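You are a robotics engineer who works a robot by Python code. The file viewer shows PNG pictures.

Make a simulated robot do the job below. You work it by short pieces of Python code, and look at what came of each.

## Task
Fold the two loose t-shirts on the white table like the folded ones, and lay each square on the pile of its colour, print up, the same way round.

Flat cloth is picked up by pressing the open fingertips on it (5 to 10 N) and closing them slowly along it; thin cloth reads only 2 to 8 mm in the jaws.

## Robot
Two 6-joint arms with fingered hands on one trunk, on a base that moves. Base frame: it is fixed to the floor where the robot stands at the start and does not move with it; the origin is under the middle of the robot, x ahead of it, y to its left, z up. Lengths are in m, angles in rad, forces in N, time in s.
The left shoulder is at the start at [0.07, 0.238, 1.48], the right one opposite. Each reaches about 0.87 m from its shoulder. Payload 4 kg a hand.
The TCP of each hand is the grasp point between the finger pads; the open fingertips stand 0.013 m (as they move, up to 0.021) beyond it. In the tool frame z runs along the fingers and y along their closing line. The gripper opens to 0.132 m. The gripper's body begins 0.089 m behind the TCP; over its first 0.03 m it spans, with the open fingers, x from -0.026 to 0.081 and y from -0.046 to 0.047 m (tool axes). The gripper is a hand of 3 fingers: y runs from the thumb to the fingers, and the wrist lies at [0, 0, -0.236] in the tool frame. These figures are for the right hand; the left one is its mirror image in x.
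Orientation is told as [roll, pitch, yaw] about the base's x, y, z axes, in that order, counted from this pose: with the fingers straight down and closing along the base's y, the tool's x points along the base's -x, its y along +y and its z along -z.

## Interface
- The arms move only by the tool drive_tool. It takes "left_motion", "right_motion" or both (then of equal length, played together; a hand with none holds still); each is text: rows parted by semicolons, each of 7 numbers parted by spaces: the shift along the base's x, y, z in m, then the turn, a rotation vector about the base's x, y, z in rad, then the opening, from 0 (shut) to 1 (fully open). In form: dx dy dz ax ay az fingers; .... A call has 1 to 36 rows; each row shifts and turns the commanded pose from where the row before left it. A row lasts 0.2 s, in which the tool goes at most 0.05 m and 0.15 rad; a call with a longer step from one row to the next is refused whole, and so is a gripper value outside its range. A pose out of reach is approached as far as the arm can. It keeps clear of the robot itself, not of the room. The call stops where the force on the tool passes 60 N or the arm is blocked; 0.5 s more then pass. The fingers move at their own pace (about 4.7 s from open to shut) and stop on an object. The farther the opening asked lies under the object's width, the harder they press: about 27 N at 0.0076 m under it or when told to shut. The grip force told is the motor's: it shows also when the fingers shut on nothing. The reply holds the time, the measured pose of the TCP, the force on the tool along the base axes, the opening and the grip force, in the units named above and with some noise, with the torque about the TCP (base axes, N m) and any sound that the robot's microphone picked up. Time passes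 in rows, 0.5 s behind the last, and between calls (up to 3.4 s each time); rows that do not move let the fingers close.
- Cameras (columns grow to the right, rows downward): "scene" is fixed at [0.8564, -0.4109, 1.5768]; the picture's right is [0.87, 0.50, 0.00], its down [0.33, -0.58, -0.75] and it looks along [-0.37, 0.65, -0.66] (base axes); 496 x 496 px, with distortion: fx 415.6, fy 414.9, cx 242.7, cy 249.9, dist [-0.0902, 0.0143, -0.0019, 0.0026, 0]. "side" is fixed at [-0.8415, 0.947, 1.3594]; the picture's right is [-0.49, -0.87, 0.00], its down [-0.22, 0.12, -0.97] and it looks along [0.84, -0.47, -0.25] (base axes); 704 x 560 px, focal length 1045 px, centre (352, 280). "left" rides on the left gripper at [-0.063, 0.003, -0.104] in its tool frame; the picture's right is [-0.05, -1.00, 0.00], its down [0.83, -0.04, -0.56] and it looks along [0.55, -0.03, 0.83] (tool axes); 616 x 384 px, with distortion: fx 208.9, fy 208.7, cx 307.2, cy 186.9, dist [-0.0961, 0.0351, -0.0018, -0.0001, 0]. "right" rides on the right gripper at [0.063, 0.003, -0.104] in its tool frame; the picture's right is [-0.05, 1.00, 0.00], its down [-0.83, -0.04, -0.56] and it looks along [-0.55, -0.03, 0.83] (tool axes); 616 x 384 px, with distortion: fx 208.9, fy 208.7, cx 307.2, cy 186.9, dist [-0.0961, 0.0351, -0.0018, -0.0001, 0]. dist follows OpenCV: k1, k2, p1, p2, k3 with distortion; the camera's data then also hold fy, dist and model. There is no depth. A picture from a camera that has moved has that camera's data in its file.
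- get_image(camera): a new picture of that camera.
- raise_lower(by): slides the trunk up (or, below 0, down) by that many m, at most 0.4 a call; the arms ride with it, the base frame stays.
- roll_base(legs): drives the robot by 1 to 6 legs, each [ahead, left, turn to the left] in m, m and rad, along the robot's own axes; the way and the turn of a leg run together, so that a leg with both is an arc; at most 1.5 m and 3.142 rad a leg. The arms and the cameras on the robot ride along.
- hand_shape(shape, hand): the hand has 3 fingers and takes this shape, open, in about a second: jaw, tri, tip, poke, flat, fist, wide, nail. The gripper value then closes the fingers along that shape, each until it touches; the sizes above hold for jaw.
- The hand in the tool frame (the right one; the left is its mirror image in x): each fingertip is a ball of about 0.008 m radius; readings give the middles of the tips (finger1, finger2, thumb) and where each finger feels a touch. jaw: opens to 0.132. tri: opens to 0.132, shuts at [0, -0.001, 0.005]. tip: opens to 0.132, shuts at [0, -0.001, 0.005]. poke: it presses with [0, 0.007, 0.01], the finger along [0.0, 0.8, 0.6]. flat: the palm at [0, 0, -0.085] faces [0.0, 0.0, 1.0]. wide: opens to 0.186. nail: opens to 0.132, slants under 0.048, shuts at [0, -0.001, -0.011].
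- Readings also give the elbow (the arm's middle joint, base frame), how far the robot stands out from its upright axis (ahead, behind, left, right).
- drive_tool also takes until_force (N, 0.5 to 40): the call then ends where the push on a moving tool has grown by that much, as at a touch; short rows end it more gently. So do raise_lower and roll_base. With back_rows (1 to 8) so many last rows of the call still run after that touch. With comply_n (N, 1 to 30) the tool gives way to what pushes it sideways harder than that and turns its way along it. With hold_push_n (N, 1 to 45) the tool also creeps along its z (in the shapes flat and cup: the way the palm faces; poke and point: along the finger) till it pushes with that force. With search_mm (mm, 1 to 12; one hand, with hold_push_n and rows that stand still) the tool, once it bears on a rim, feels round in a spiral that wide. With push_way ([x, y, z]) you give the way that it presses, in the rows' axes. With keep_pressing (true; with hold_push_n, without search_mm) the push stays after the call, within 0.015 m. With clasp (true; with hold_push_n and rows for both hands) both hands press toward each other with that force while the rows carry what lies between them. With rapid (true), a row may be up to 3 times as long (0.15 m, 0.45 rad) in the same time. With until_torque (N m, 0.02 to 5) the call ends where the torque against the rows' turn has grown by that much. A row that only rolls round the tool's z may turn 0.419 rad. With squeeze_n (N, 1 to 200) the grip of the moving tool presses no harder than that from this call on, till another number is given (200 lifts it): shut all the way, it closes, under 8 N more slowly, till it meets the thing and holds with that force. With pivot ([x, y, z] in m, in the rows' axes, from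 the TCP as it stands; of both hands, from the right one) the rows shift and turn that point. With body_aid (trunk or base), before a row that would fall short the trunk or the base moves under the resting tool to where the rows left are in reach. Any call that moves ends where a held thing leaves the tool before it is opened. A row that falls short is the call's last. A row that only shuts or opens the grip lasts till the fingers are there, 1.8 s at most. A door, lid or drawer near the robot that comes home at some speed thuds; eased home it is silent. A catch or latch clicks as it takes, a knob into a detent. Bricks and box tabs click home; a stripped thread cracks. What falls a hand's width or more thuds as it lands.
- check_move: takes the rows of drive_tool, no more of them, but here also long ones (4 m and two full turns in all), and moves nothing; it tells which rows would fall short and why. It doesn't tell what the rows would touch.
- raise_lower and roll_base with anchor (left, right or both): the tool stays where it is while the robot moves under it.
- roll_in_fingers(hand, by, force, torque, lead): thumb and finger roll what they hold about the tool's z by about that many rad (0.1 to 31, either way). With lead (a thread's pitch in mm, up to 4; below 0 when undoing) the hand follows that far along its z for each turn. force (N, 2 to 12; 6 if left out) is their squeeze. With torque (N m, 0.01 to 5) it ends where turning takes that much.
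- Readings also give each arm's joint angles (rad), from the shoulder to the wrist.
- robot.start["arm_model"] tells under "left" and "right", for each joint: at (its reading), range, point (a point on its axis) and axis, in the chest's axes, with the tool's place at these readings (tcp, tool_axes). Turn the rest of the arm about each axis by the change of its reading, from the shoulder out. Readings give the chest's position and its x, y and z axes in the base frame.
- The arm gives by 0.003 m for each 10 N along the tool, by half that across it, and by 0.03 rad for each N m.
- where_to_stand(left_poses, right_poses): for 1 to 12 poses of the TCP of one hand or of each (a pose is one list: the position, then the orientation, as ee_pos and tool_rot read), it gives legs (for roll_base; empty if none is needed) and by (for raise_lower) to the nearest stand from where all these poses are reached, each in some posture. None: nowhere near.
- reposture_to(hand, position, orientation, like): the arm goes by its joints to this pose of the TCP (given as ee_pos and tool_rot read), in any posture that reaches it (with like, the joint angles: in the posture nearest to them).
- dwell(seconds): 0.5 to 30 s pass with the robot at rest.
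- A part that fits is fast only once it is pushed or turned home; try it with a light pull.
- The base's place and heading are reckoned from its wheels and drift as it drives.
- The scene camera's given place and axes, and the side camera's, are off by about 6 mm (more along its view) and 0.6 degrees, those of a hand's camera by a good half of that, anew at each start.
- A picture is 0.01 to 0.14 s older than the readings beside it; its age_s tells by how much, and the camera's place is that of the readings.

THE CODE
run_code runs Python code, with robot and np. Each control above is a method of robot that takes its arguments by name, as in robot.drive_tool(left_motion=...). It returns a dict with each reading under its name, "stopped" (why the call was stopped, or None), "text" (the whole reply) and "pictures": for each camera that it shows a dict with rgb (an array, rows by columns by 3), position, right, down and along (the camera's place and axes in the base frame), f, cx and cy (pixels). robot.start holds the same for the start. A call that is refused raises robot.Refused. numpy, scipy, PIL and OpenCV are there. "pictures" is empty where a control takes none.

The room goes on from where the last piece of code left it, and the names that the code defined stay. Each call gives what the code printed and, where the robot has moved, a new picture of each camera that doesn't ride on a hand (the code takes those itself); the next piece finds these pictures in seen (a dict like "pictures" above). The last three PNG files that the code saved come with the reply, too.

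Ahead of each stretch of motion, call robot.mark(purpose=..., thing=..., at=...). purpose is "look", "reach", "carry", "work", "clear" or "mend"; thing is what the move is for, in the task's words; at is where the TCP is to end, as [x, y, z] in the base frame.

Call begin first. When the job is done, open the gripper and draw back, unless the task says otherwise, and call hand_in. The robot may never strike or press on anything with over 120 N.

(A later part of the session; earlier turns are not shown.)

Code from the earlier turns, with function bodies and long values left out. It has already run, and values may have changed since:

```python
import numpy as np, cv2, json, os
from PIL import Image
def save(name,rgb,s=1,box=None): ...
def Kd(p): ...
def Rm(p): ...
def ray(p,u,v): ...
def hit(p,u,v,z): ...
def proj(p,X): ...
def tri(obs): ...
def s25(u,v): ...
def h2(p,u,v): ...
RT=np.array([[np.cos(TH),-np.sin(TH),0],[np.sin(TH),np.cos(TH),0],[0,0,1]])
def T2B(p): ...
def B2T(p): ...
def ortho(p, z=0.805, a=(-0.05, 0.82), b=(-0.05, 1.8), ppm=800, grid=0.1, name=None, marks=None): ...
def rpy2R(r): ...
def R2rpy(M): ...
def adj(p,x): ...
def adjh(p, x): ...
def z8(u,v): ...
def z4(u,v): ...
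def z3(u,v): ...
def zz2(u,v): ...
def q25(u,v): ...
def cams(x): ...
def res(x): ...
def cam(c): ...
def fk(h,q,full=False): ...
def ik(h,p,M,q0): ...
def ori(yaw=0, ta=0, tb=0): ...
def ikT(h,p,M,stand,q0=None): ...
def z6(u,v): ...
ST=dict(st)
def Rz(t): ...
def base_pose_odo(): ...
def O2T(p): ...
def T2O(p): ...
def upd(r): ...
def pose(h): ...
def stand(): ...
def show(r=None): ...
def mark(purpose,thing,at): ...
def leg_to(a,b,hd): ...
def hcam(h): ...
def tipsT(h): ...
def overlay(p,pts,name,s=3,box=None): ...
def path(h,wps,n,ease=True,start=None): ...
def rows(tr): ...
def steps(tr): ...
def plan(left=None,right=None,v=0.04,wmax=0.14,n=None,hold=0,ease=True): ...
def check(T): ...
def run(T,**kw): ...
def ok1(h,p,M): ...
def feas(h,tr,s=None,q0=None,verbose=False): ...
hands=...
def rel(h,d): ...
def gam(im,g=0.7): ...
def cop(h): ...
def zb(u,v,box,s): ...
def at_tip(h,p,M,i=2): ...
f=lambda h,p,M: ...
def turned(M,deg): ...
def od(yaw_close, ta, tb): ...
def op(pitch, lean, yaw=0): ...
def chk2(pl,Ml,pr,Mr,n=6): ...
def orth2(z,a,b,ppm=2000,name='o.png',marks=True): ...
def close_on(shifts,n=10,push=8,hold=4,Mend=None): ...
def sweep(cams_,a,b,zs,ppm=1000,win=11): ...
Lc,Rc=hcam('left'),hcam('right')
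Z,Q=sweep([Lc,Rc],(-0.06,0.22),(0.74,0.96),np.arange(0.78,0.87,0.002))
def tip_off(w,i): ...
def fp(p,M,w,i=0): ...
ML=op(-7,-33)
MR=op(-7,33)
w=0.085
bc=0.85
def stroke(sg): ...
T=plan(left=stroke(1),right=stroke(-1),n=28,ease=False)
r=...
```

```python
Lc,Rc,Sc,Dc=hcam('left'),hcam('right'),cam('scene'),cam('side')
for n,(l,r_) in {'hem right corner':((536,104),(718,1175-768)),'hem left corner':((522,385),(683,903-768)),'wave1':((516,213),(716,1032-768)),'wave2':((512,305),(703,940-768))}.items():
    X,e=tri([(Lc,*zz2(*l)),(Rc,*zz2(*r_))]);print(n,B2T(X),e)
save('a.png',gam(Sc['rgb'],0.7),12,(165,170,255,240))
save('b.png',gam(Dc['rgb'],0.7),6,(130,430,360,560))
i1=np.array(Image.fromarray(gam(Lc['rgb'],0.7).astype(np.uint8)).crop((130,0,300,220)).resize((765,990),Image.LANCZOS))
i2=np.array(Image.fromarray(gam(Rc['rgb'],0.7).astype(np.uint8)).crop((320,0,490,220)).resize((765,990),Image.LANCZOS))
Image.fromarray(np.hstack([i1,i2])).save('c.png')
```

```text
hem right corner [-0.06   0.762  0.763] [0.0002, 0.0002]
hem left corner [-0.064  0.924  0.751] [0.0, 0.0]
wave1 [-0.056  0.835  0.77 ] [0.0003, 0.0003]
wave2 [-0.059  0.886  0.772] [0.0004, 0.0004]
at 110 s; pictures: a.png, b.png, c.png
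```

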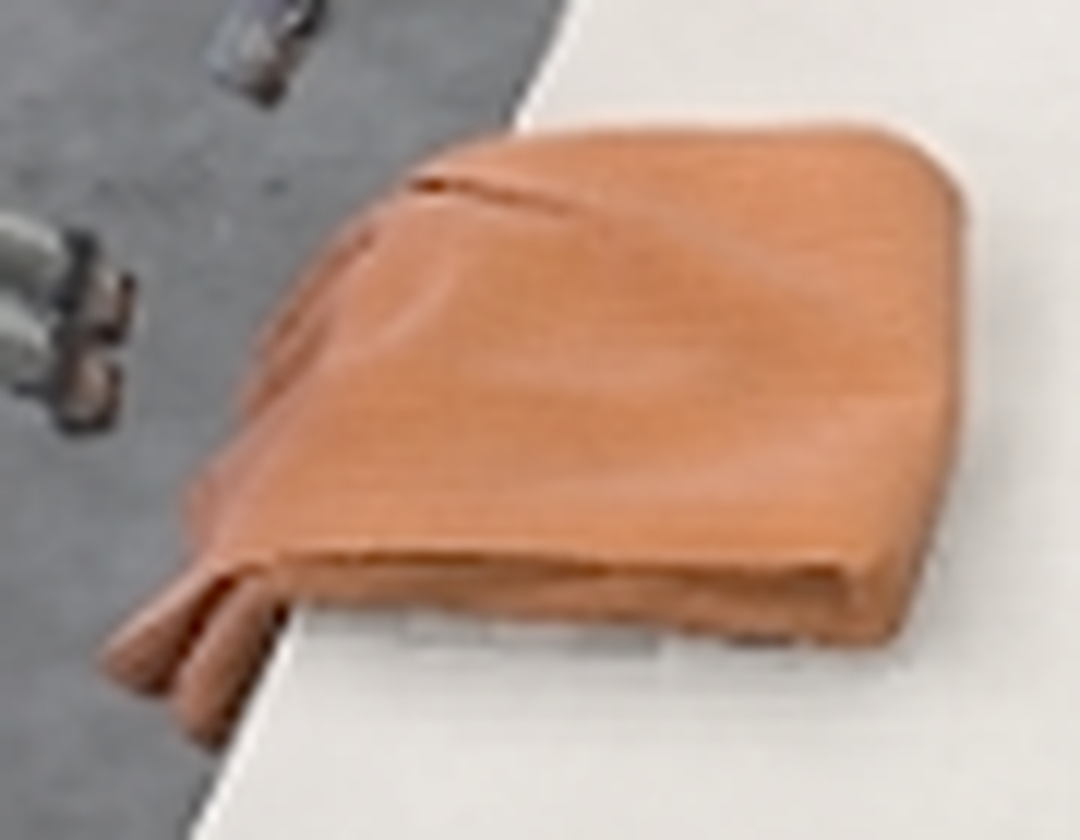

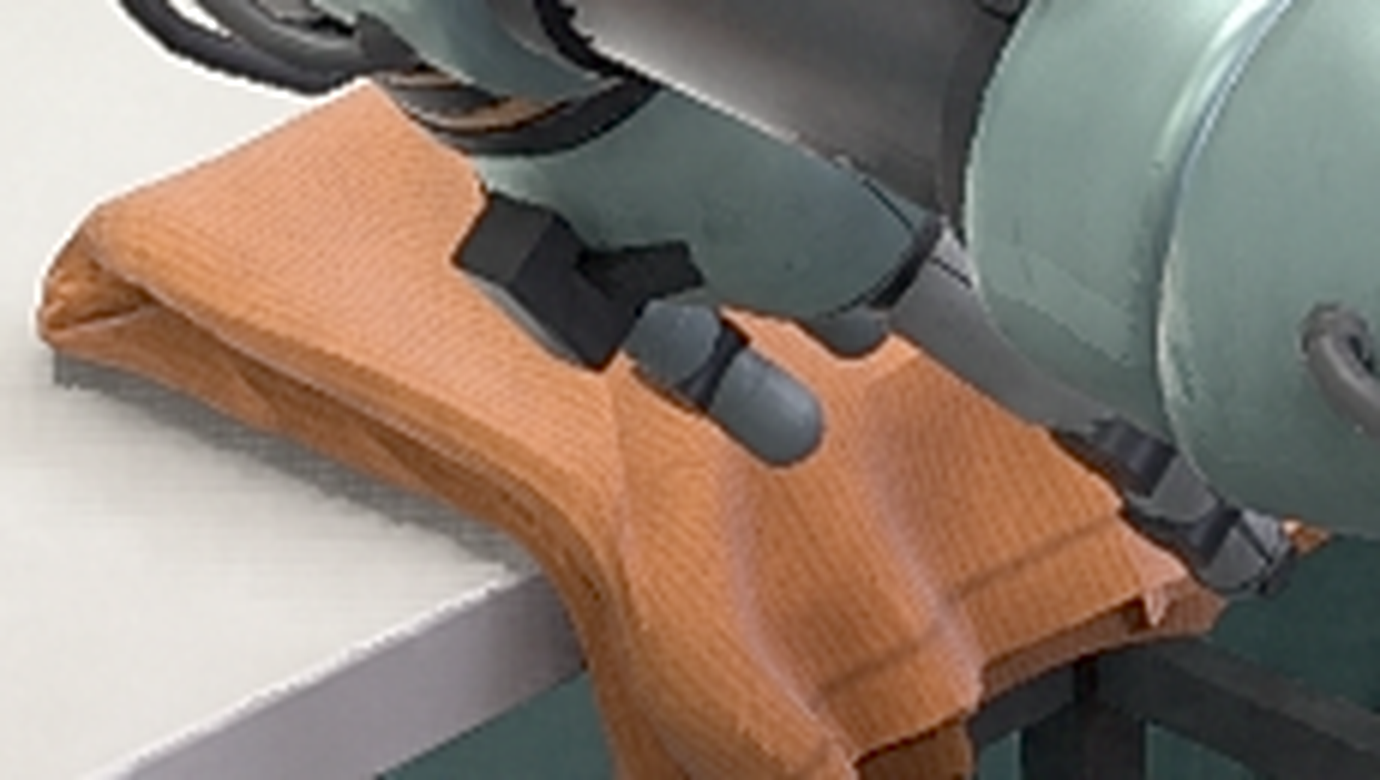

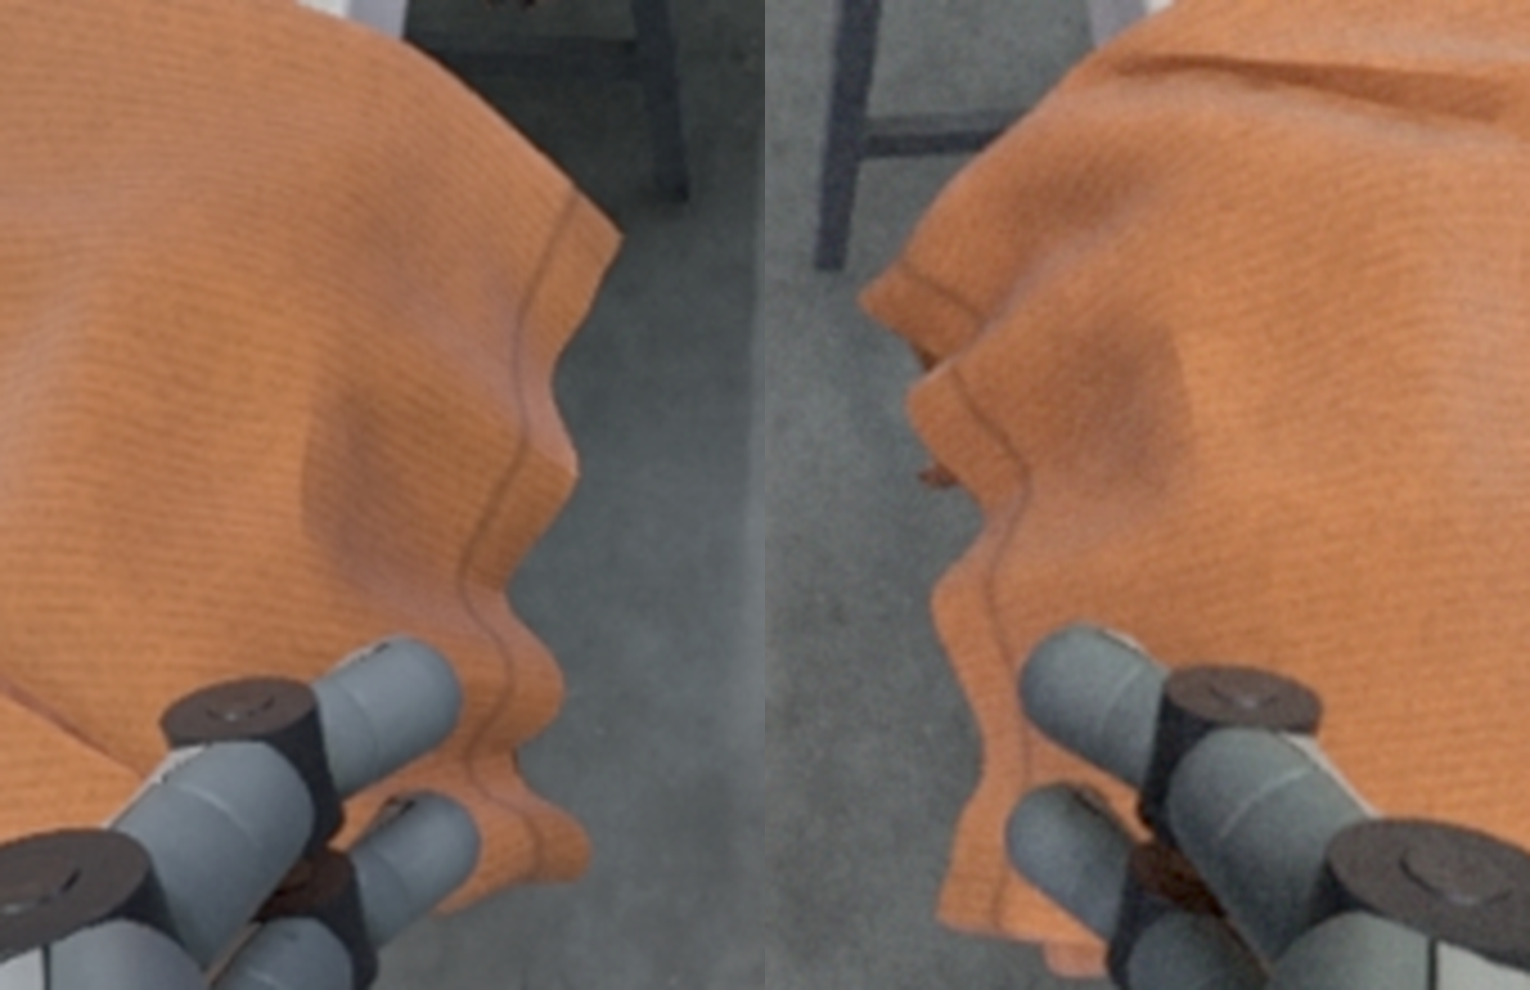

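```python
def hitb(p,u,v,b):
    o,r=ray(p,u,v);o=B2T(o);r=r@RT;return o+r*(b-o[1])/r[1]
for n,uv in {'hem':(100,660),'shoulder':(205,745),'sh2':(170,690),'edge':(300,603),'fold':(895,635),'foldtop':(850,570)}.items(): print(n,hitb(Sc,*zb(*uv,(165,170),12),0.752))
X,e=tri([(Rc,*zb(922-765,478,(320,0),4.5)),(Dc,*zb(968,765,(130,430),6))]);print('collar pt?',B2T(X),e)
T=plan(left=[([-0.125,0.928,0.84],op(45,-38),0.1,1),([-0.12,0.93,0.76],op(90,-32),0.12,1)],right=[([-0.125,0.772,0.84],op(45,38),0.1,1),([-0.12,0.77,0.76],op(90,32),0.12,1)],n=14)
q=feas('left',T['left'],verbose=True);check(T)
feas('left',[([-0.03,0.93,0.76],op(90,-32),0),([-0.05,0.93,0.80],op(90,-32),0),([-0.03,0.93,0.88],op(75,-34),0),([0.02,0.93,0.96],op(58,-36),0),([0.08,0.93,1.03],op(45,-36),0),([0.1,0.93,1.12],op(40,-36),0)],q0=q,verbose=True)
for zt in (1.4,1.49):
  print(zt)
  for f0 in (0.33,0.38):
    feas('left',[([f0,.078,1.10],op(25,-42),0),([f0+.06,.078,1.04],op(15,-38),0),([f0+.13,.078,0.97],op(5,-33),0),([f0+.19,.078,0.91],op(5,-28),0),([f0+.215,.078,0.885],op(10,-25),0)],s=(0,0,0,zt),q0=[0,0,0,2,0.7,-1.5,0],verbose=True)
```

```text
hem [-0.059  0.752  0.778]
shoulder [-0.033  0.752  0.753]
sh2 [-0.041  0.752  0.77 ]
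edge [-0.003  0.752  0.804]
fold [0.15  0.752 0.813]
foldtop [0.139 0.752 0.832]
collar pt? [-0.052  0.874  0.75 ] [0.0003, 0.0003]
left [-0.11   0.924  0.854] [-0.338 -0.006  0.     1.984  0.712 -1.619  0.061] 0.0 0.129
left [-0.113  0.924  0.854] [-0.384 -0.009  0.     2.017  0.703 -1.559  0.009] 0.0 0.12
left [-0.115  0.925  0.853] [-0.443 -0.013  0.     2.053  0.697 -1.475 -0.065] 0.0 0.109
left [-0.118  0.926  0.852] [-0.512 -0.019  0.     2.083  0.7   -1.366 -0.162] 0.0 0.096
left [-0.121  0.926  0.85 ] [-0.586 -0.025  0.     2.099  0.721 -1.235 -0.284] 0.0 0.09
left [-0.123  0.927  0.848] [-0.656 -0.031  0.     2.095  0.77  -1.088 -0.439] 0.0 0.084
left [-0.124  0.927  0.844] [-0.715 -0.036  0.     2.066  0.862 -0.937 -0.633] 0.0 0.079
left [-0.125  0.928  0.84 ] [-0.754 -0.04   0.     2.014  1.012 -0.801 -0.88 ] 0.0 0.075
left [-0.125  0.928  0.833] [-0.775 -0.049  0.     1.931  1.241 -0.687 -1.199] 0.0 0.066
left [-0.125  0.929  0.823] [-0.765 -0.054  0.     1.811  1.553 -0.632 -1.595] 0.0 0.061
left [-0.124  0.929  0.81 ] [-0.728 -0.056  0.     1.663  1.877 -0.654 -1.997] 0.0 0.059
left [-0.123  0.93   0.796] [-0.668 -0.056  0.     1.494  2.137 -0.74  -2.329] 0.0 0.059
left [-0.122  0.93   0.782] [-0.592 -0.055  0.     1.313  2.314 -0.859 -2.573] 0.0 0.06
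left [-0.121  0.93   0.77 ] [-0.508 -0.054  0.     1.129  2.426 -0.987 -2.747] 0.0 0.061
left [-0.12  0.93  0.76] [-0.426 -0.052  0.     0.958  2.493 -1.104 -2.869] 0.0 0.072
left max err 0.000  body margin 0.059  wrist margin 0.38  elbow min 0.96  elbow z min 1.04
14 rows: every row is in reach
left fingertips at the last pose, as now bent (base frame): [[0.047, 0.489, 0.81], [0.052, 0.512, 0.81], [0.048, 0.501, 0.708]]
right fingertips at the last pose, as now bent (base frame): [[0.092, 0.364, 0.81], [0.11, 0.348, 0.811], [0.101, 0.355, 0.709]]
left [-0.03, 0.93, 0.76] [-0.226 -0.049  0.     0.857  2.471 -1.022 -2.804] 0.0 0.1
left [-0.05, 0.93, 0.8] [-0.411 -0.058  0.     1.19   2.39  -0.913 -2.685] 0.0 0.068
left [-0.03, 0.93, 0.88] [-0.594 -0.071  0.     1.808  1.643 -0.607 -1.735] 0.0 0.044
left [0.02, 0.93, 0.96] [-0.437 -0.068  0.     2.144  0.804 -0.92  -0.636] 0.0 0.055
left [0.08, 0.93, 1.03] [-0.065 -0.065  0.     2.173  0.589 -1.387 -0.17 ] 0.0 0.089
left [0.1, 0.93, 1.12] [ 0.225 -0.067  0.     2.211  0.571 -1.725  0.073] 0.0 0.092
left max err 0.000  body margin 0.044  wrist margin 0.27  elbow min 0.86  elbow z min 1.03
1.4
left [0.33, 0.078, 1.1] [-0.286  0.081  0.     2.483  0.844 -1.693  0.181] 0.021 0.222
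left [0.39, 0.078, 1.04] [-0.126 -0.088  0.     2.248  0.605 -1.832  0.138] 0.0 0.065
left [0.46, 0.078, 0.97] [ 0.12  -0.107  0.     1.797  0.484 -1.801  0.124] 0.0 0.05
left [0.52, 0.078, 0.91] [ 0.282 -0.12   0.     1.425  0.372 -1.608  0.04 ] 0.0 0.039
left [0.545, 0.078, 0.885] [ 0.304 -0.138  0.     1.322  0.303 -1.452 -0.018] 0.0 0.023
left max err 0.021  body margin 0.023  wrist margin 0.17  elbow min 1.32  elbow z min 1.08
left [0.38, 0.078, 1.1] [-0.166 -0.002  0.     2.432  0.749 -1.764  0.176] 0.0 0.151
left [0.44, 0.078, 1.04] [ 0.027 -0.068  0.     2.088  0.619 -1.813  0.151] 0.0 0.088
left [0.51, 0.078, 0.97] [ 0.273 -0.087  0.     1.6    0.5   -1.753  0.117] 0.0 0.072
left [0.5700000000000001, 0.078, 0.91] [ 0.457 -0.101  0.     1.173  0.395 -1.53   0.023] 0.0 0.098
left [0.595, 0.078, 0.885] [ 0.489 -0.117  0.     1.05   0.333 -1.364 -0.033] 0.0 0.091
left max err 0.000  body margin 0.072  wrist margin 0.19  elbow min 1.05  elbow z min 1.08
1.49
left [0.33, 0.078, 1.1] [-0.482 -0.002  0.     2.357  0.737 -1.475 -0.089] 0.0 0.115
left [0.39, 0.078, 1.04] [-0.216 -0.063  0.     2.033  0.608 -1.576 -0.031] 0.0 0.087
left [0.46, 0.078, 0.97] [ 0.088 -0.084  0.     1.55   0.493 -1.555 -0.008] 0.0 0.073
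left [0.52, 0.078, 0.91] [ 0.315 -0.097  0.     1.093  0.407 -1.333 -0.077] 0.0 0.067
left [0.545, 0.078, 0.885] [ 0.37  -0.111  0.     0.938  0.361 -1.152 -0.129] 0.0 0.067
left max err 0.000  body margin 0.067  wrist margin 0.42  elbow min 0.94  elbow z min 1.17
left [0.38, 0.078, 1.1] [-0.306 -0.002  0.     2.235  0.734 -1.514 -0.052] 0.0 0.137
left [0.44, 0.078, 1.04] [-0.059 -0.051  0.     1.883  0.615 -1.574 -0.017] 0.0 0.103
left [0.51, 0.078, 0.97] [ 0.252 -0.071  0.     1.344  0.508 -1.511 -0.019] 0.0 0.088
left [0.5700000000000001, 0.078, 0.91] [ 0.536 -0.084  0.     0.757  0.442 -1.224 -0.12 ] 0.0 0.132
left [0.595, 0.078, 0.885] [ 0.655 -0.096  0.     0.474  0.427 -0.982 -0.2  ] 0.0 0.138
left max err 0.000  body margin 0.088  wrist margin 0.43  elbow min 0.47  elbow z min 1.17
at 110 s; pictures: scene, side
```

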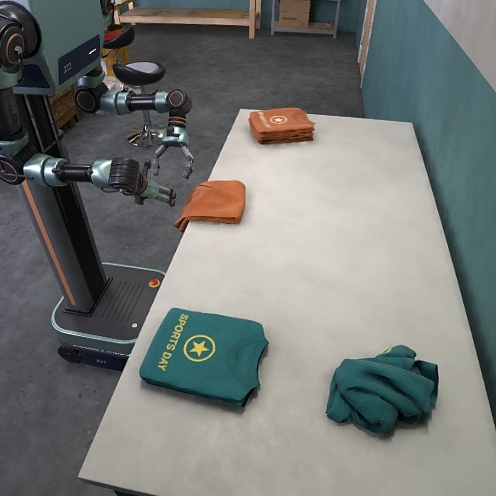

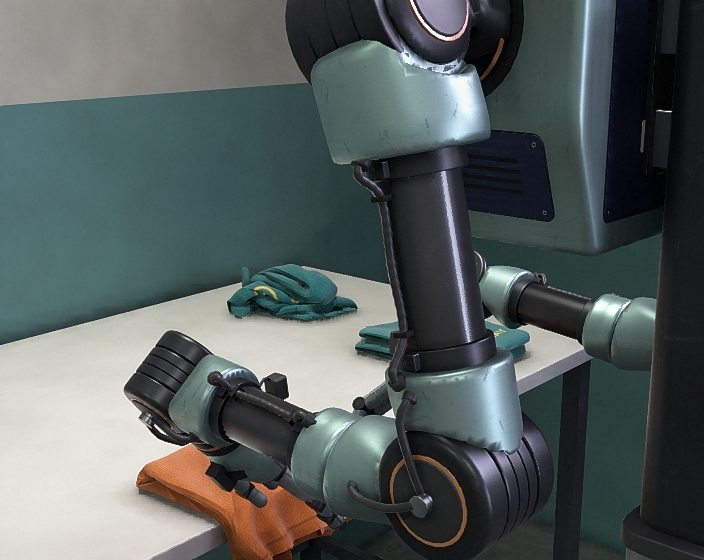

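```python
T=plan(left=[([-0.125,0.928,0.84],op(45,-38),0.1,1),([-0.11,0.93,0.765],op(90,-32),0.12,1)],right=[([-0.125,0.772,0.84],op(45,38),0.1,1),([-0.11,0.77,0.765],op(90,32),0.12,1)],n=18)
mark('reach','orange t-shirt',[-0.045,0.925,0.8])
r=check(T)
if 'fall short' not in r['text']:
    r=run(T)
    Lc,Rc=hcam('left'),hcam('right')
    def both(name='h.png',s=2,g=0.8,rot=False):
        ims=[np.array(Image.fromarray(gam(hcam(h)['rgb'],g).astype(np.uint8)).resize((int(616*s),int(384*s)),Image.LANCZOS)) for h in('left','right')]
        Image.fromarray(np.hstack([np.rot90(ims[0],-1),np.rot90(ims[1],1)]) if rot else np.vstack(ims)).save(name)
    both()
    save('a.png',gam(cam('scene')['rgb'],0.7),10,(150,170,255,260))
```

```text
18 rows: every row is in reach
left fingertips at the last pose, as now bent (base frame): [[0.056, 0.492, 0.815], [0.061, 0.515, 0.815], [0.058, 0.504, 0.713]]
right fingertips at the last pose, as now bent (base frame): [[0.102, 0.367, 0.815], [0.12, 0.351, 0.816], [0.111, 0.359, 0.714]]
left [-0.11   0.929  0.765] rpy [  90.    0. -122.] w 0.1198 gf 0.1 F [ 0.964 -2.36  -1.7  ]
right [-0.11   0.77   0.765] rpy [ 90.  -0. -58.] w 0.1181 gf 0.0 F [-0.532  0.295  0.3  ]
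stand [-0.421  0.847 -0.578  1.35 ] t 114.7
at 115 s; pictures: scene, side, h.png, a.png
```

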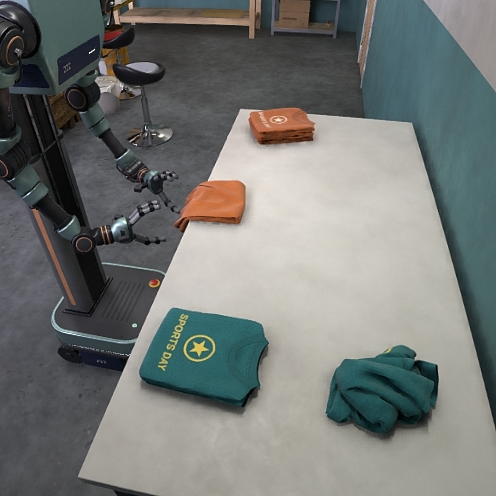

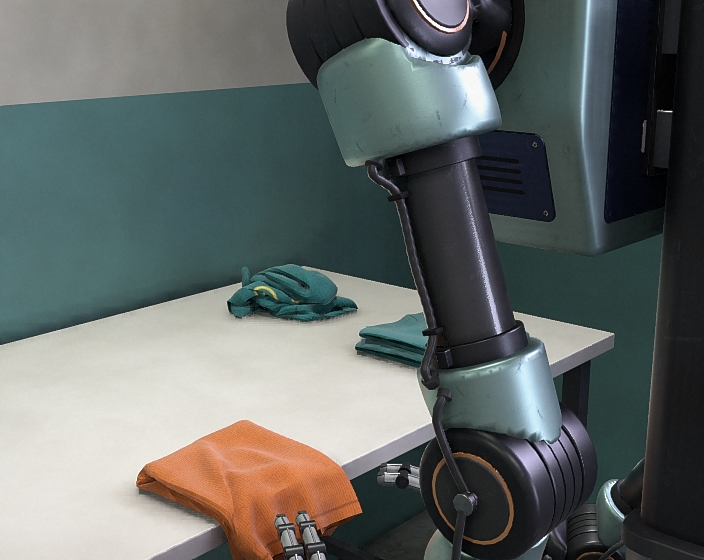

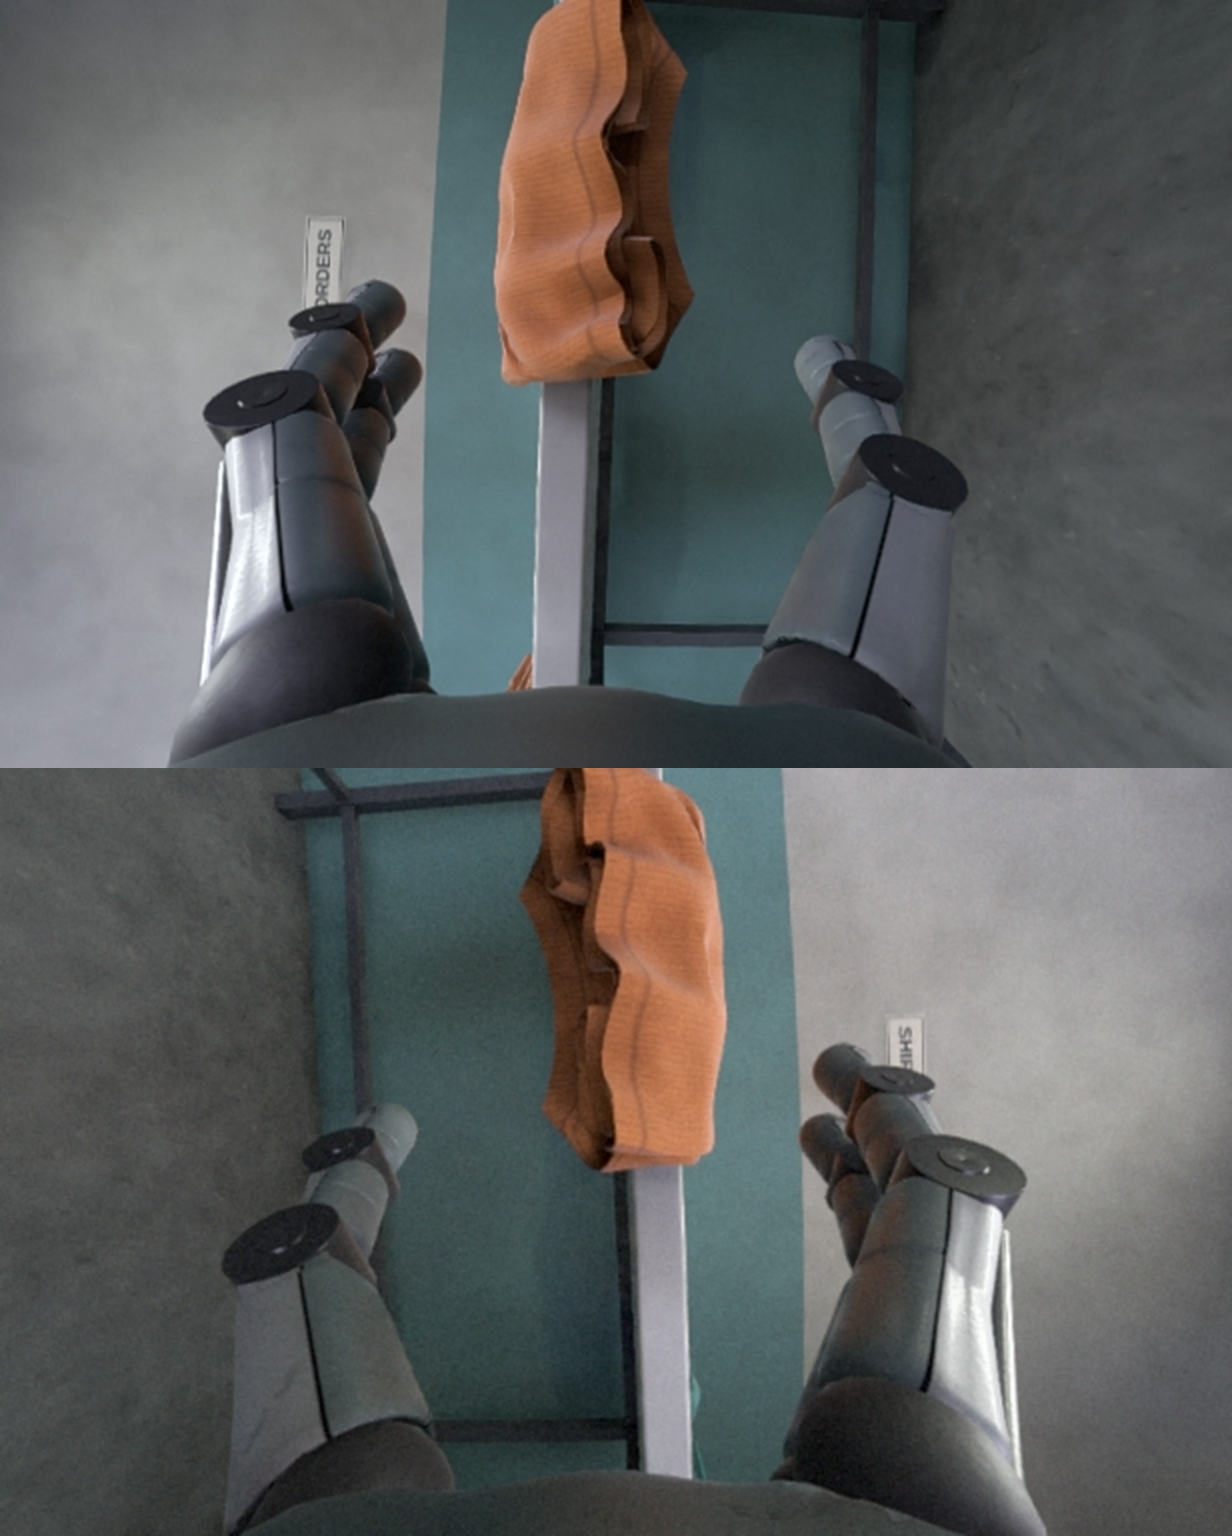

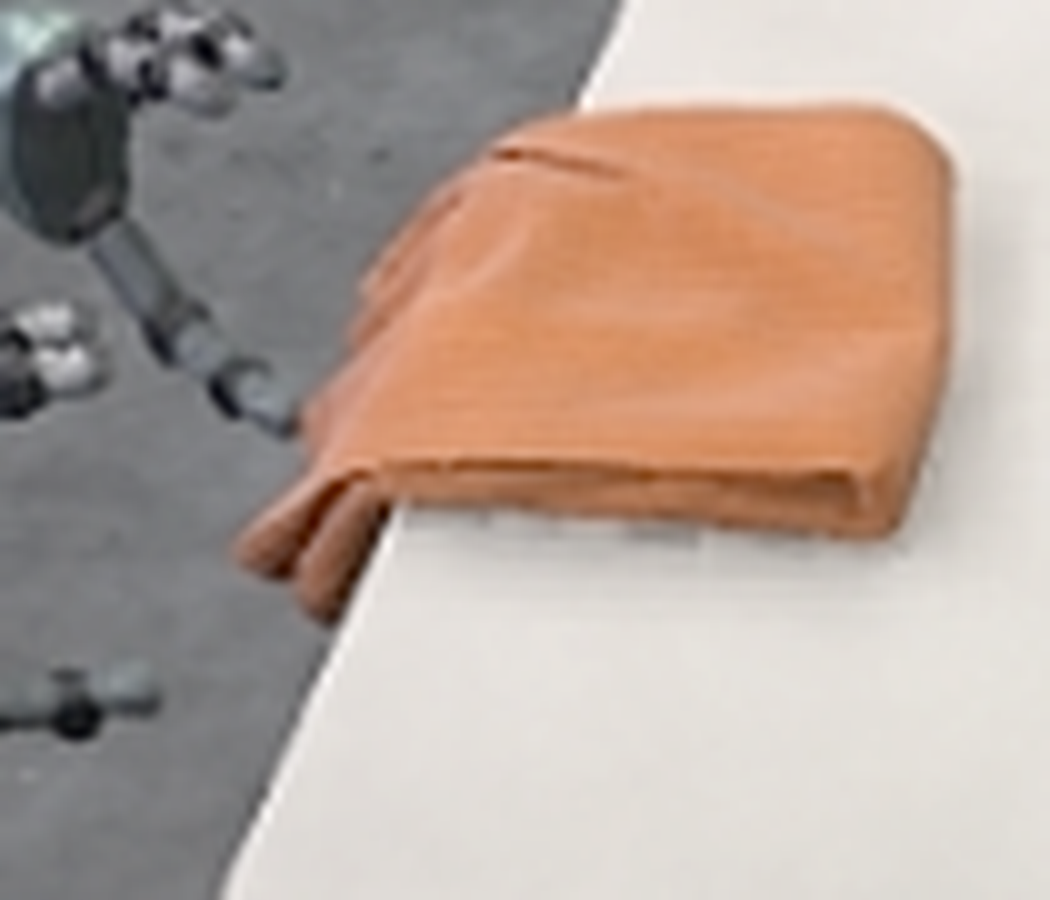

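```python
Lc,Rc=hcam('left'),hcam('right')
for n,(l,r_) in {'collar R':((687,73),(543,1107-768)),'collar L':((694,294),(519,893-768)),'shoulder R':((645,5),(598,1170-768)),'shoulder L':((656,371),(548,775-768)),'hem flap L':((653,238),(580,905-768))}.items():
    X,e=tri([(Lc,*zz2(*l)),(Rc,*zz2(*r_))]);print(n,B2T(X),e)
def hita(p,u,v,a):
    o,r=ray(p,u,v);o=B2T(o);r=r@RT;return o+r*(a-o[0])/r[0]
for uv in [(541,390),(588,390),(601,390),(614,390)]: print(hita(Lc,*zz2(*uv),0.0))
for uv in [(683,1175-768),(637,1175-768)]: print(hita(Rc,*zz2(*uv),0.0))
print(hita(Lc,*zz2(656,371),-0.033),hita(Rc,*zz2(598,1170-768),-0.033))
print(ST['left_fingertips'],tipsT('left'),tipsT('right'))
```

```text
collar R [-0.025  0.78   0.731] [0.0013, 0.0013]
collar L [-0.017  0.893  0.722] [0.0012, 0.0012]
shoulder R [-0.027  0.748  0.756] [0.0001, 0.0001]
shoulder L [-0.043  0.934  0.743] [0.0011, 0.0011]
hem flap L [-0.04   0.873  0.751] [0.003, 0.003]
[0.    0.948 0.803]
[0.    0.947 0.777]
[0.    0.947 0.769]
[0.    0.946 0.762]
[0.    0.74  0.801]
[0.    0.742 0.776]
[-0.033  0.934  0.743] [-0.033  0.749  0.756]
[[-0.0122, 0.0687, 0.0047], [0.0114, 0.0678, 0.0052], [0.0, -0.0686, 0.0039]] [[-0.112  0.916  0.833]
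 [-0.099  0.936  0.832]
 [-0.107  0.927  0.696]] [[-0.112  0.783  0.832]
 [-0.099  0.763  0.833]
 [-0.107  0.772  0.695]]
at 115 s; pictures: none, as the robot has not moved
```

```python
def scoop(sg,b,rad=0.038):
    M=op(90,-sg*32);W=[]
    for (a,z,w,t) in [(-0.06,0.697,0.132,1.0),(-0.004,0.702,0.132,1.2),(0.002,0.73,0.104,1.0),(-0.003,0.755,0.08,0.9),(-0.013,0.764,0.07,0.4),(-rad*0.66,0.771,0.06,0.4),(-rad*0.88,0.781,0.048,0.45),(-rad,0.79,0.035,0.5)]:
        W.append((fp([a,b,z],M,w,2),M,w,t))
    return W
T=plan(left=scoop(1,0.921,0.043),right=scoop(-1,0.768,0.038),n=30,ease=False)
for h in T: feas(h,T[h])
r=check(T)
if 'fall short' not in r['text']:
    r=run(T);both();print(tipsT('left'),tipsT('right'))
    save('a.png',gam(cam('scene')['rgb'],0.7),10,(150,170,255,260))
```

```text
left max err 0.000  body margin 0.045  wrist margin 0.93  elbow min 0.95  elbow z min 1.03
right max err 0.000  body margin 0.048  wrist margin 0.93  elbow min 0.94  elbow z min 1.03
30 rows: every row is in reach
left fingertips at the last pose, as now bent (base frame): [[0.117, 0.507, 0.884], [0.123, 0.53, 0.884], [0.119, 0.519, 0.747]]
right fingertips at the last pose, as now bent (base frame): [[0.167, 0.385, 0.884], [0.186, 0.371, 0.884], [0.176, 0.377, 0.747]]
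left [-0.046  0.923  0.816] rpy [  90.    0. -122.] w 0.0329 gf 0.0 F [ 1.119 -2.521 -2.1  ]
right [-0.041  0.766  0.816] rpy [ 90.  -0. -58.] w 0.0333 gf 0.1 F [-0.155  0.161  0.   ]
stand [-0.421  0.847 -0.578  1.35 ] t 121.2
[[-0.049  0.911  0.838]
 [-0.036  0.93   0.838]
 [-0.044  0.921  0.792]] [[-0.042  0.779  0.841]
 [-0.03   0.759  0.84 ]
 [-0.037  0.768  0.791]]
at 122 s; pictures: scene, side, h.png, a.png
```

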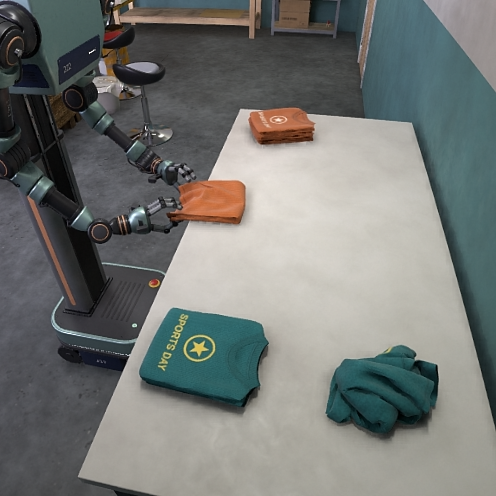

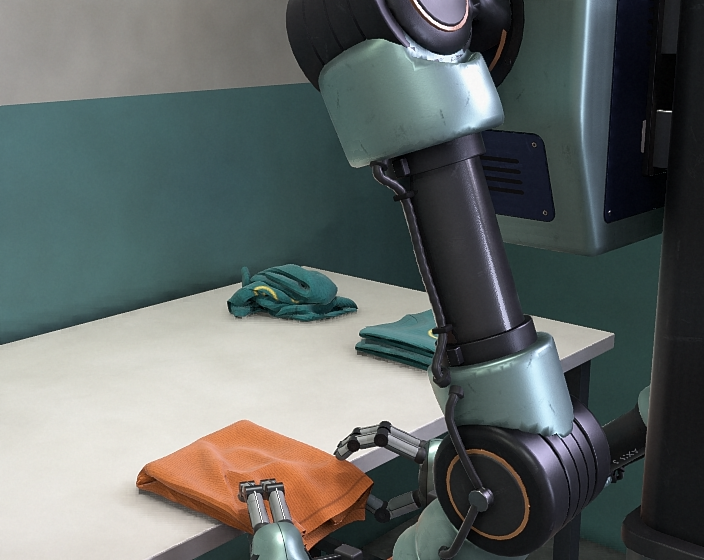

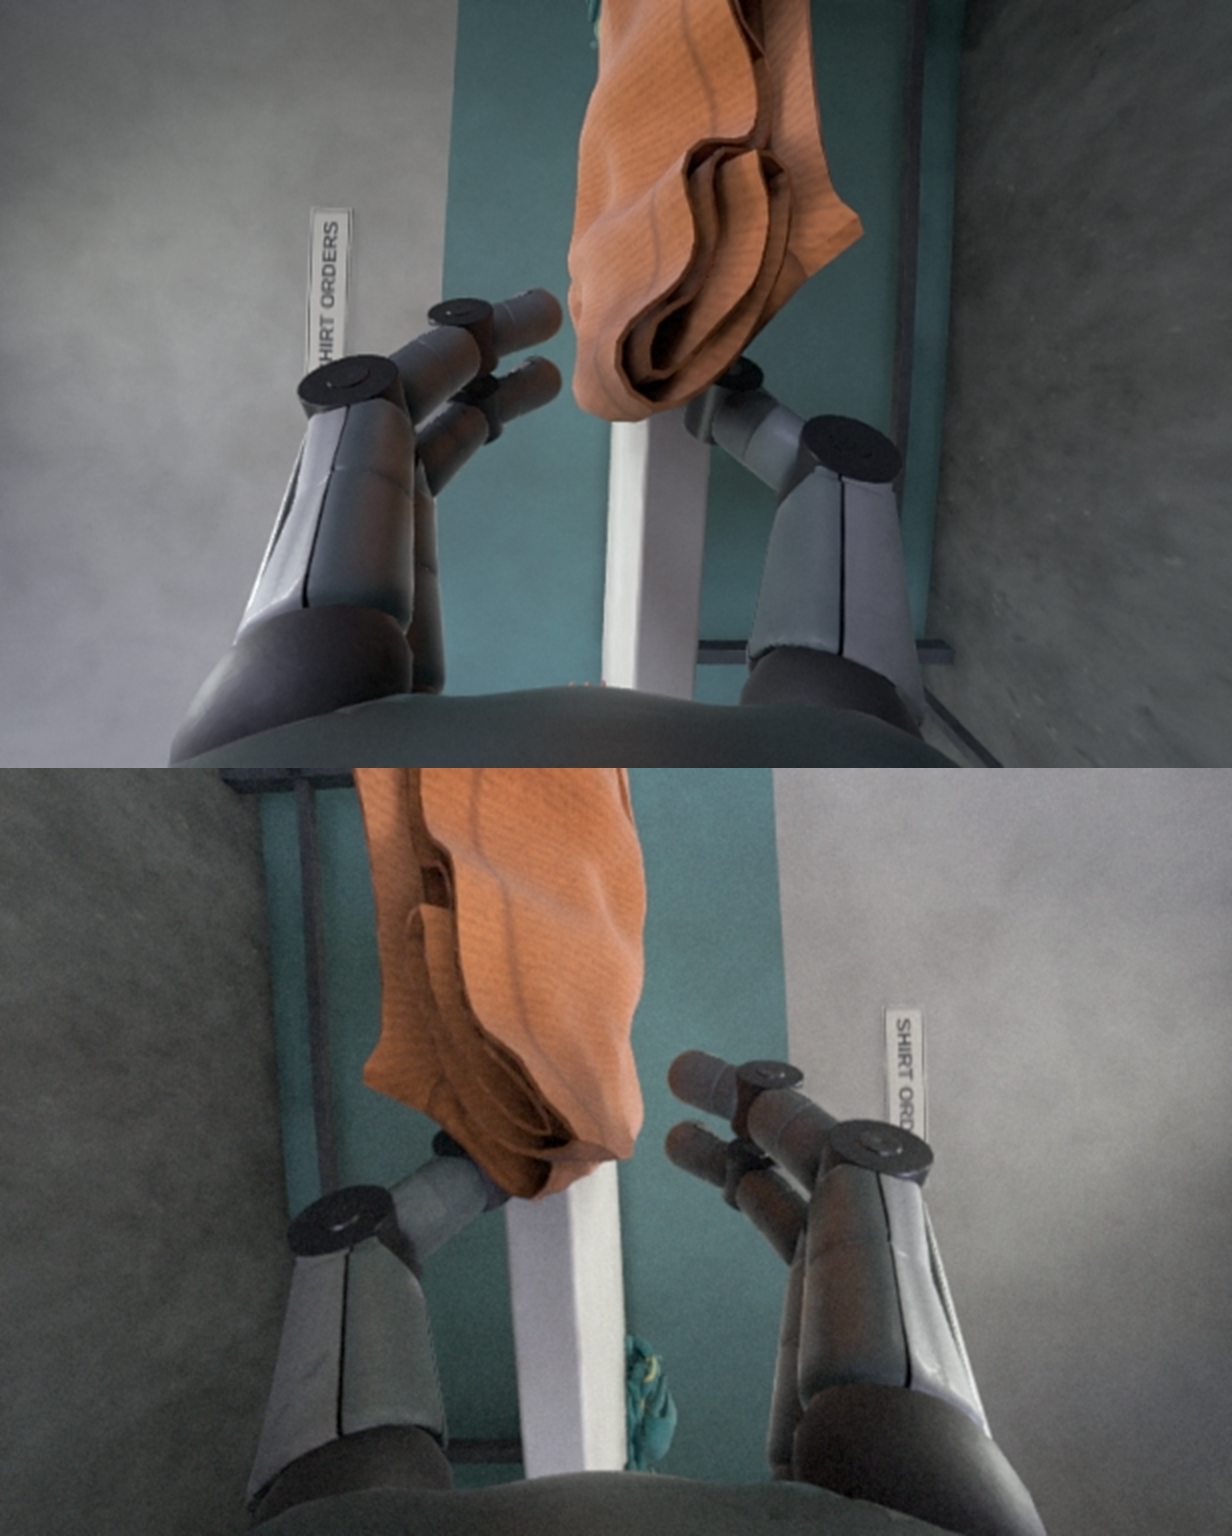

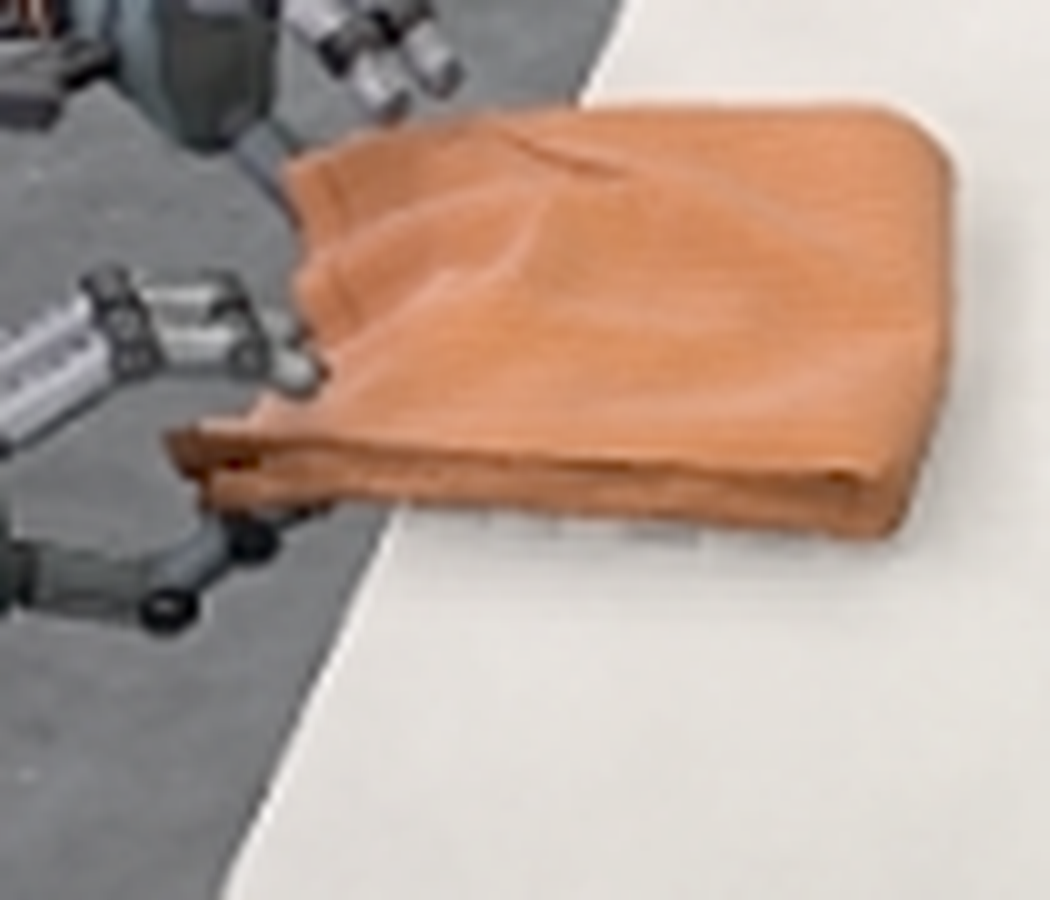

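```python
T=plan(left=[(rel('left',[0,0,-0.010]),None,0)],right=[(rel('right',[0,0,-0.010]),None,0)],n=7,ease=False,hold=4)
r=run(T,squeeze_n=14);both(s=1.5);print(ST['left_fingertips'],ST['right_fingertips'])
ortho(cam('scene'),z=0.857,a=(0.0,0.4),b=(1.2,1.62),ppm=2400,grid=0.05,name='b.png');
```

```text
left [-0.046  0.923  0.806] rpy [  90.    0. -122.] w 0.0 gf 13.7 F [ 0.937 -2.138 -1.9  ]
right [-0.041  0.766  0.806] rpy [ 90.  -0. -58.] w 0.0 gf 13.9 F [-0.148  0.477  0.2  ]
stand [-0.421  0.847 -0.578  1.35 ] t 124.6
[[-0.0123, 0.0054, 0.0073], [0.011, 0.0076, 0.0067], [-0.0005, -0.0136, 0.0051]] [[0.0126, 0.0066, 0.0082], [-0.0117, 0.0072, 0.0056], [0.0002, -0.0134, 0.0056]]
at 126 s; pictures: scene, side, h.png, b.png
```

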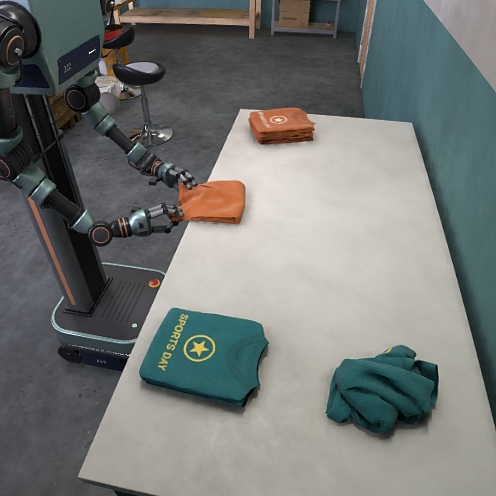

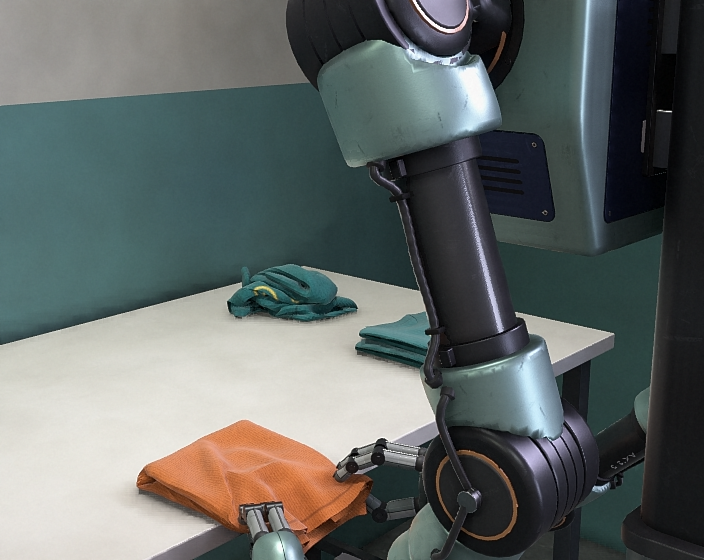

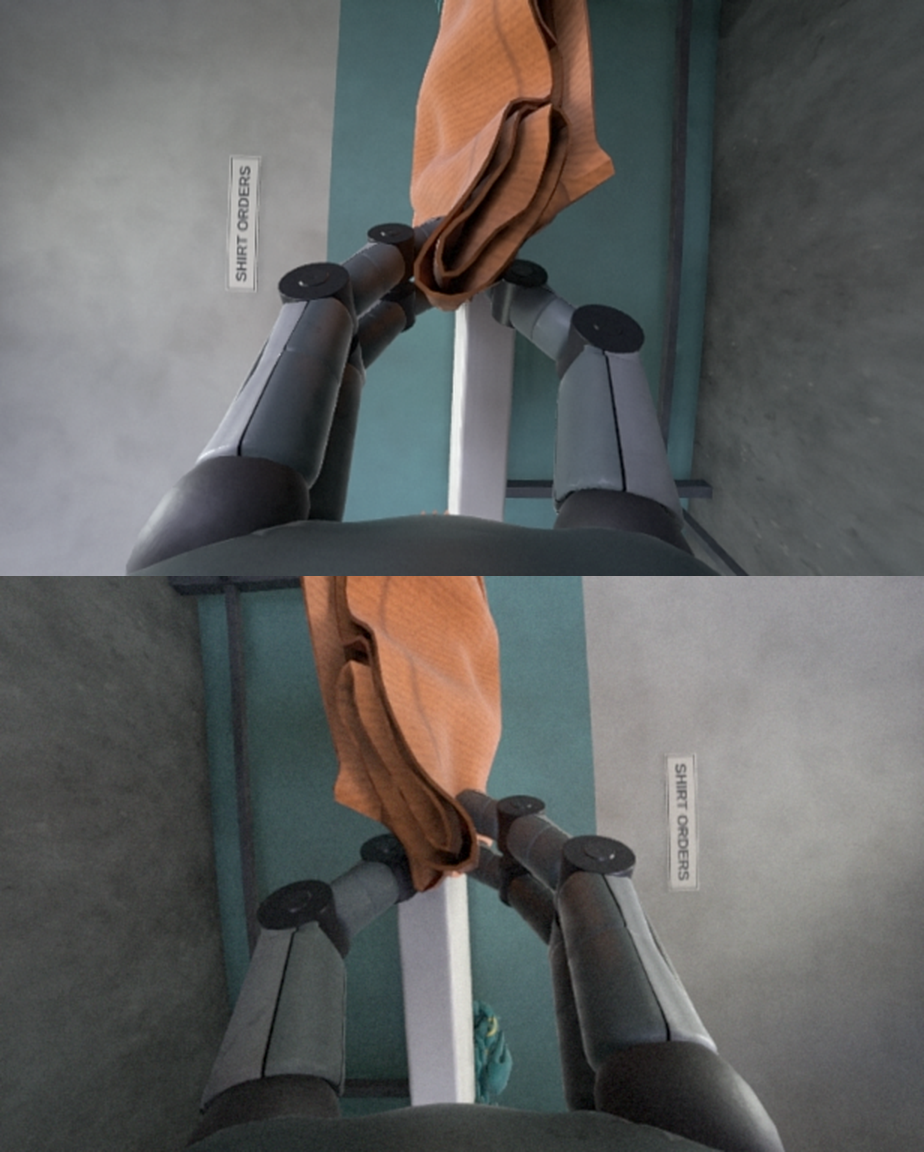

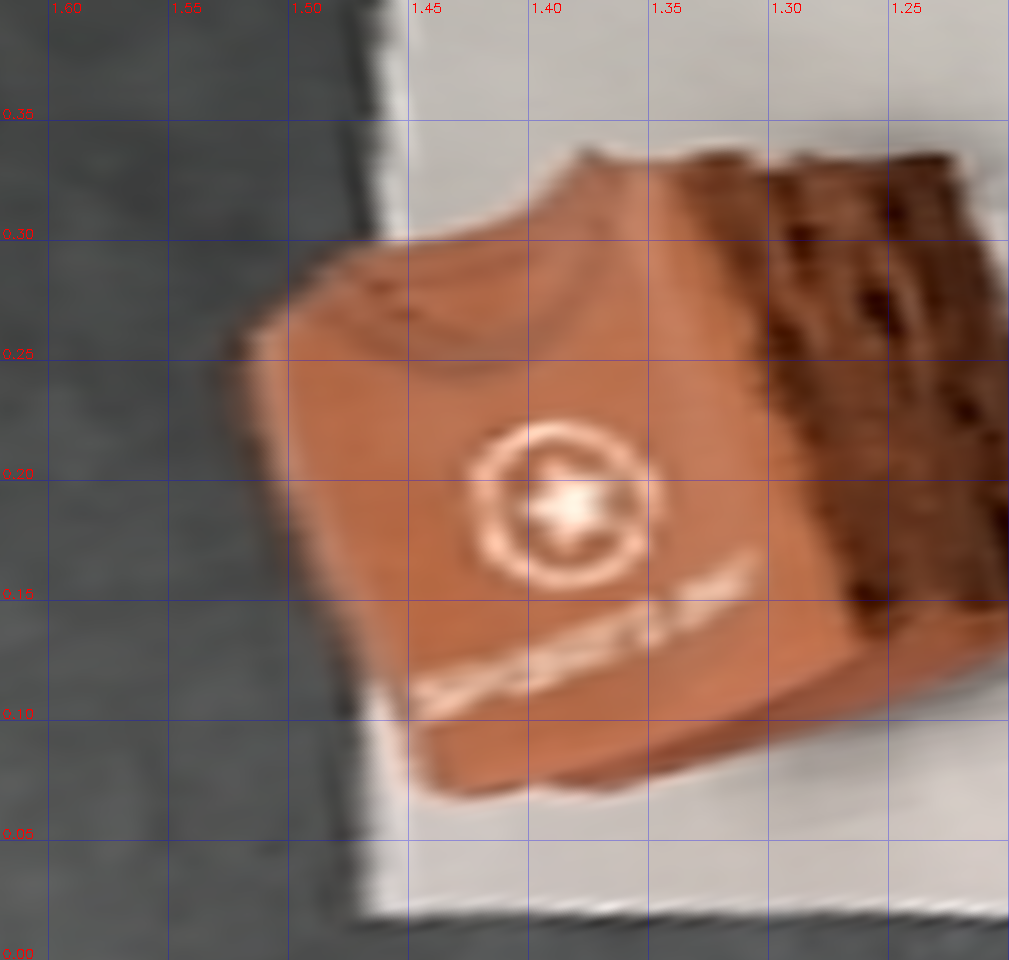

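```python
bl,br=0.925,0.768
def lift(sg,b): return [([-0.04,b,0.87],op(76,-sg*34),0,1),([-0.025,b,0.95],op(54,-sg*38),0,1.2),([-0.025,b,1.03],op(26,-sg*41),0,1.4)]
T=plan(left=lift(1,bl),right=lift(-1,br),n=20)
for h in T: feas(h,T[h])
r=check(T)
if 'fall short' not in r['text']:
    mark('carry','orange t-shirt',[0.29,1.42,0.885])
    r=run(T,squeeze_n=20);both(s=1.5);print(ST['left_fingertips'],ST['right_fingertips'])
```

```text
left max err 0.000  body margin 0.029  wrist margin 0.30  elbow min 1.22  elbow z min 1.03
right max err 0.000  body margin 0.006  wrist margin 0.26  elbow min 1.22  elbow z min 1.03
20 rows: every row is in reach
left fingertips at the last pose, as now bent (base frame): [[0.143, 0.517, 1.035], [0.145, 0.537, 1.021], [0.125, 0.522, 1.021]]
right fingertips at the last pose, as now bent (base frame): [[0.187, 0.395, 1.036], [0.2, 0.38, 1.022], [0.177, 0.381, 1.021]]
left [-0.025  0.925  1.03 ] rpy [  33.  -36. -111.] w 0.0 gf 20.0 F [-0.382 -1.669 -1.8  ]
right [-0.025  0.768  1.03 ] rpy [ 33.  36. -69.] w 0.0 gf 20.4 F [-0.565  0.201 -0.3  ]
stand [-0.421  0.847 -0.578  1.35 ] t 130.8
[[-0.0121, 0.0065, 0.0058], [0.0107, 0.0056, 0.0048], [-0.0005, -0.0136, 0.0051]] [[0.0122, 0.0054, 0.0058], [-0.0118, 0.006, 0.0059], [0.0002, -0.0134, 0.0056]]
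at 131 s; pictures: scene, side, h.png
```

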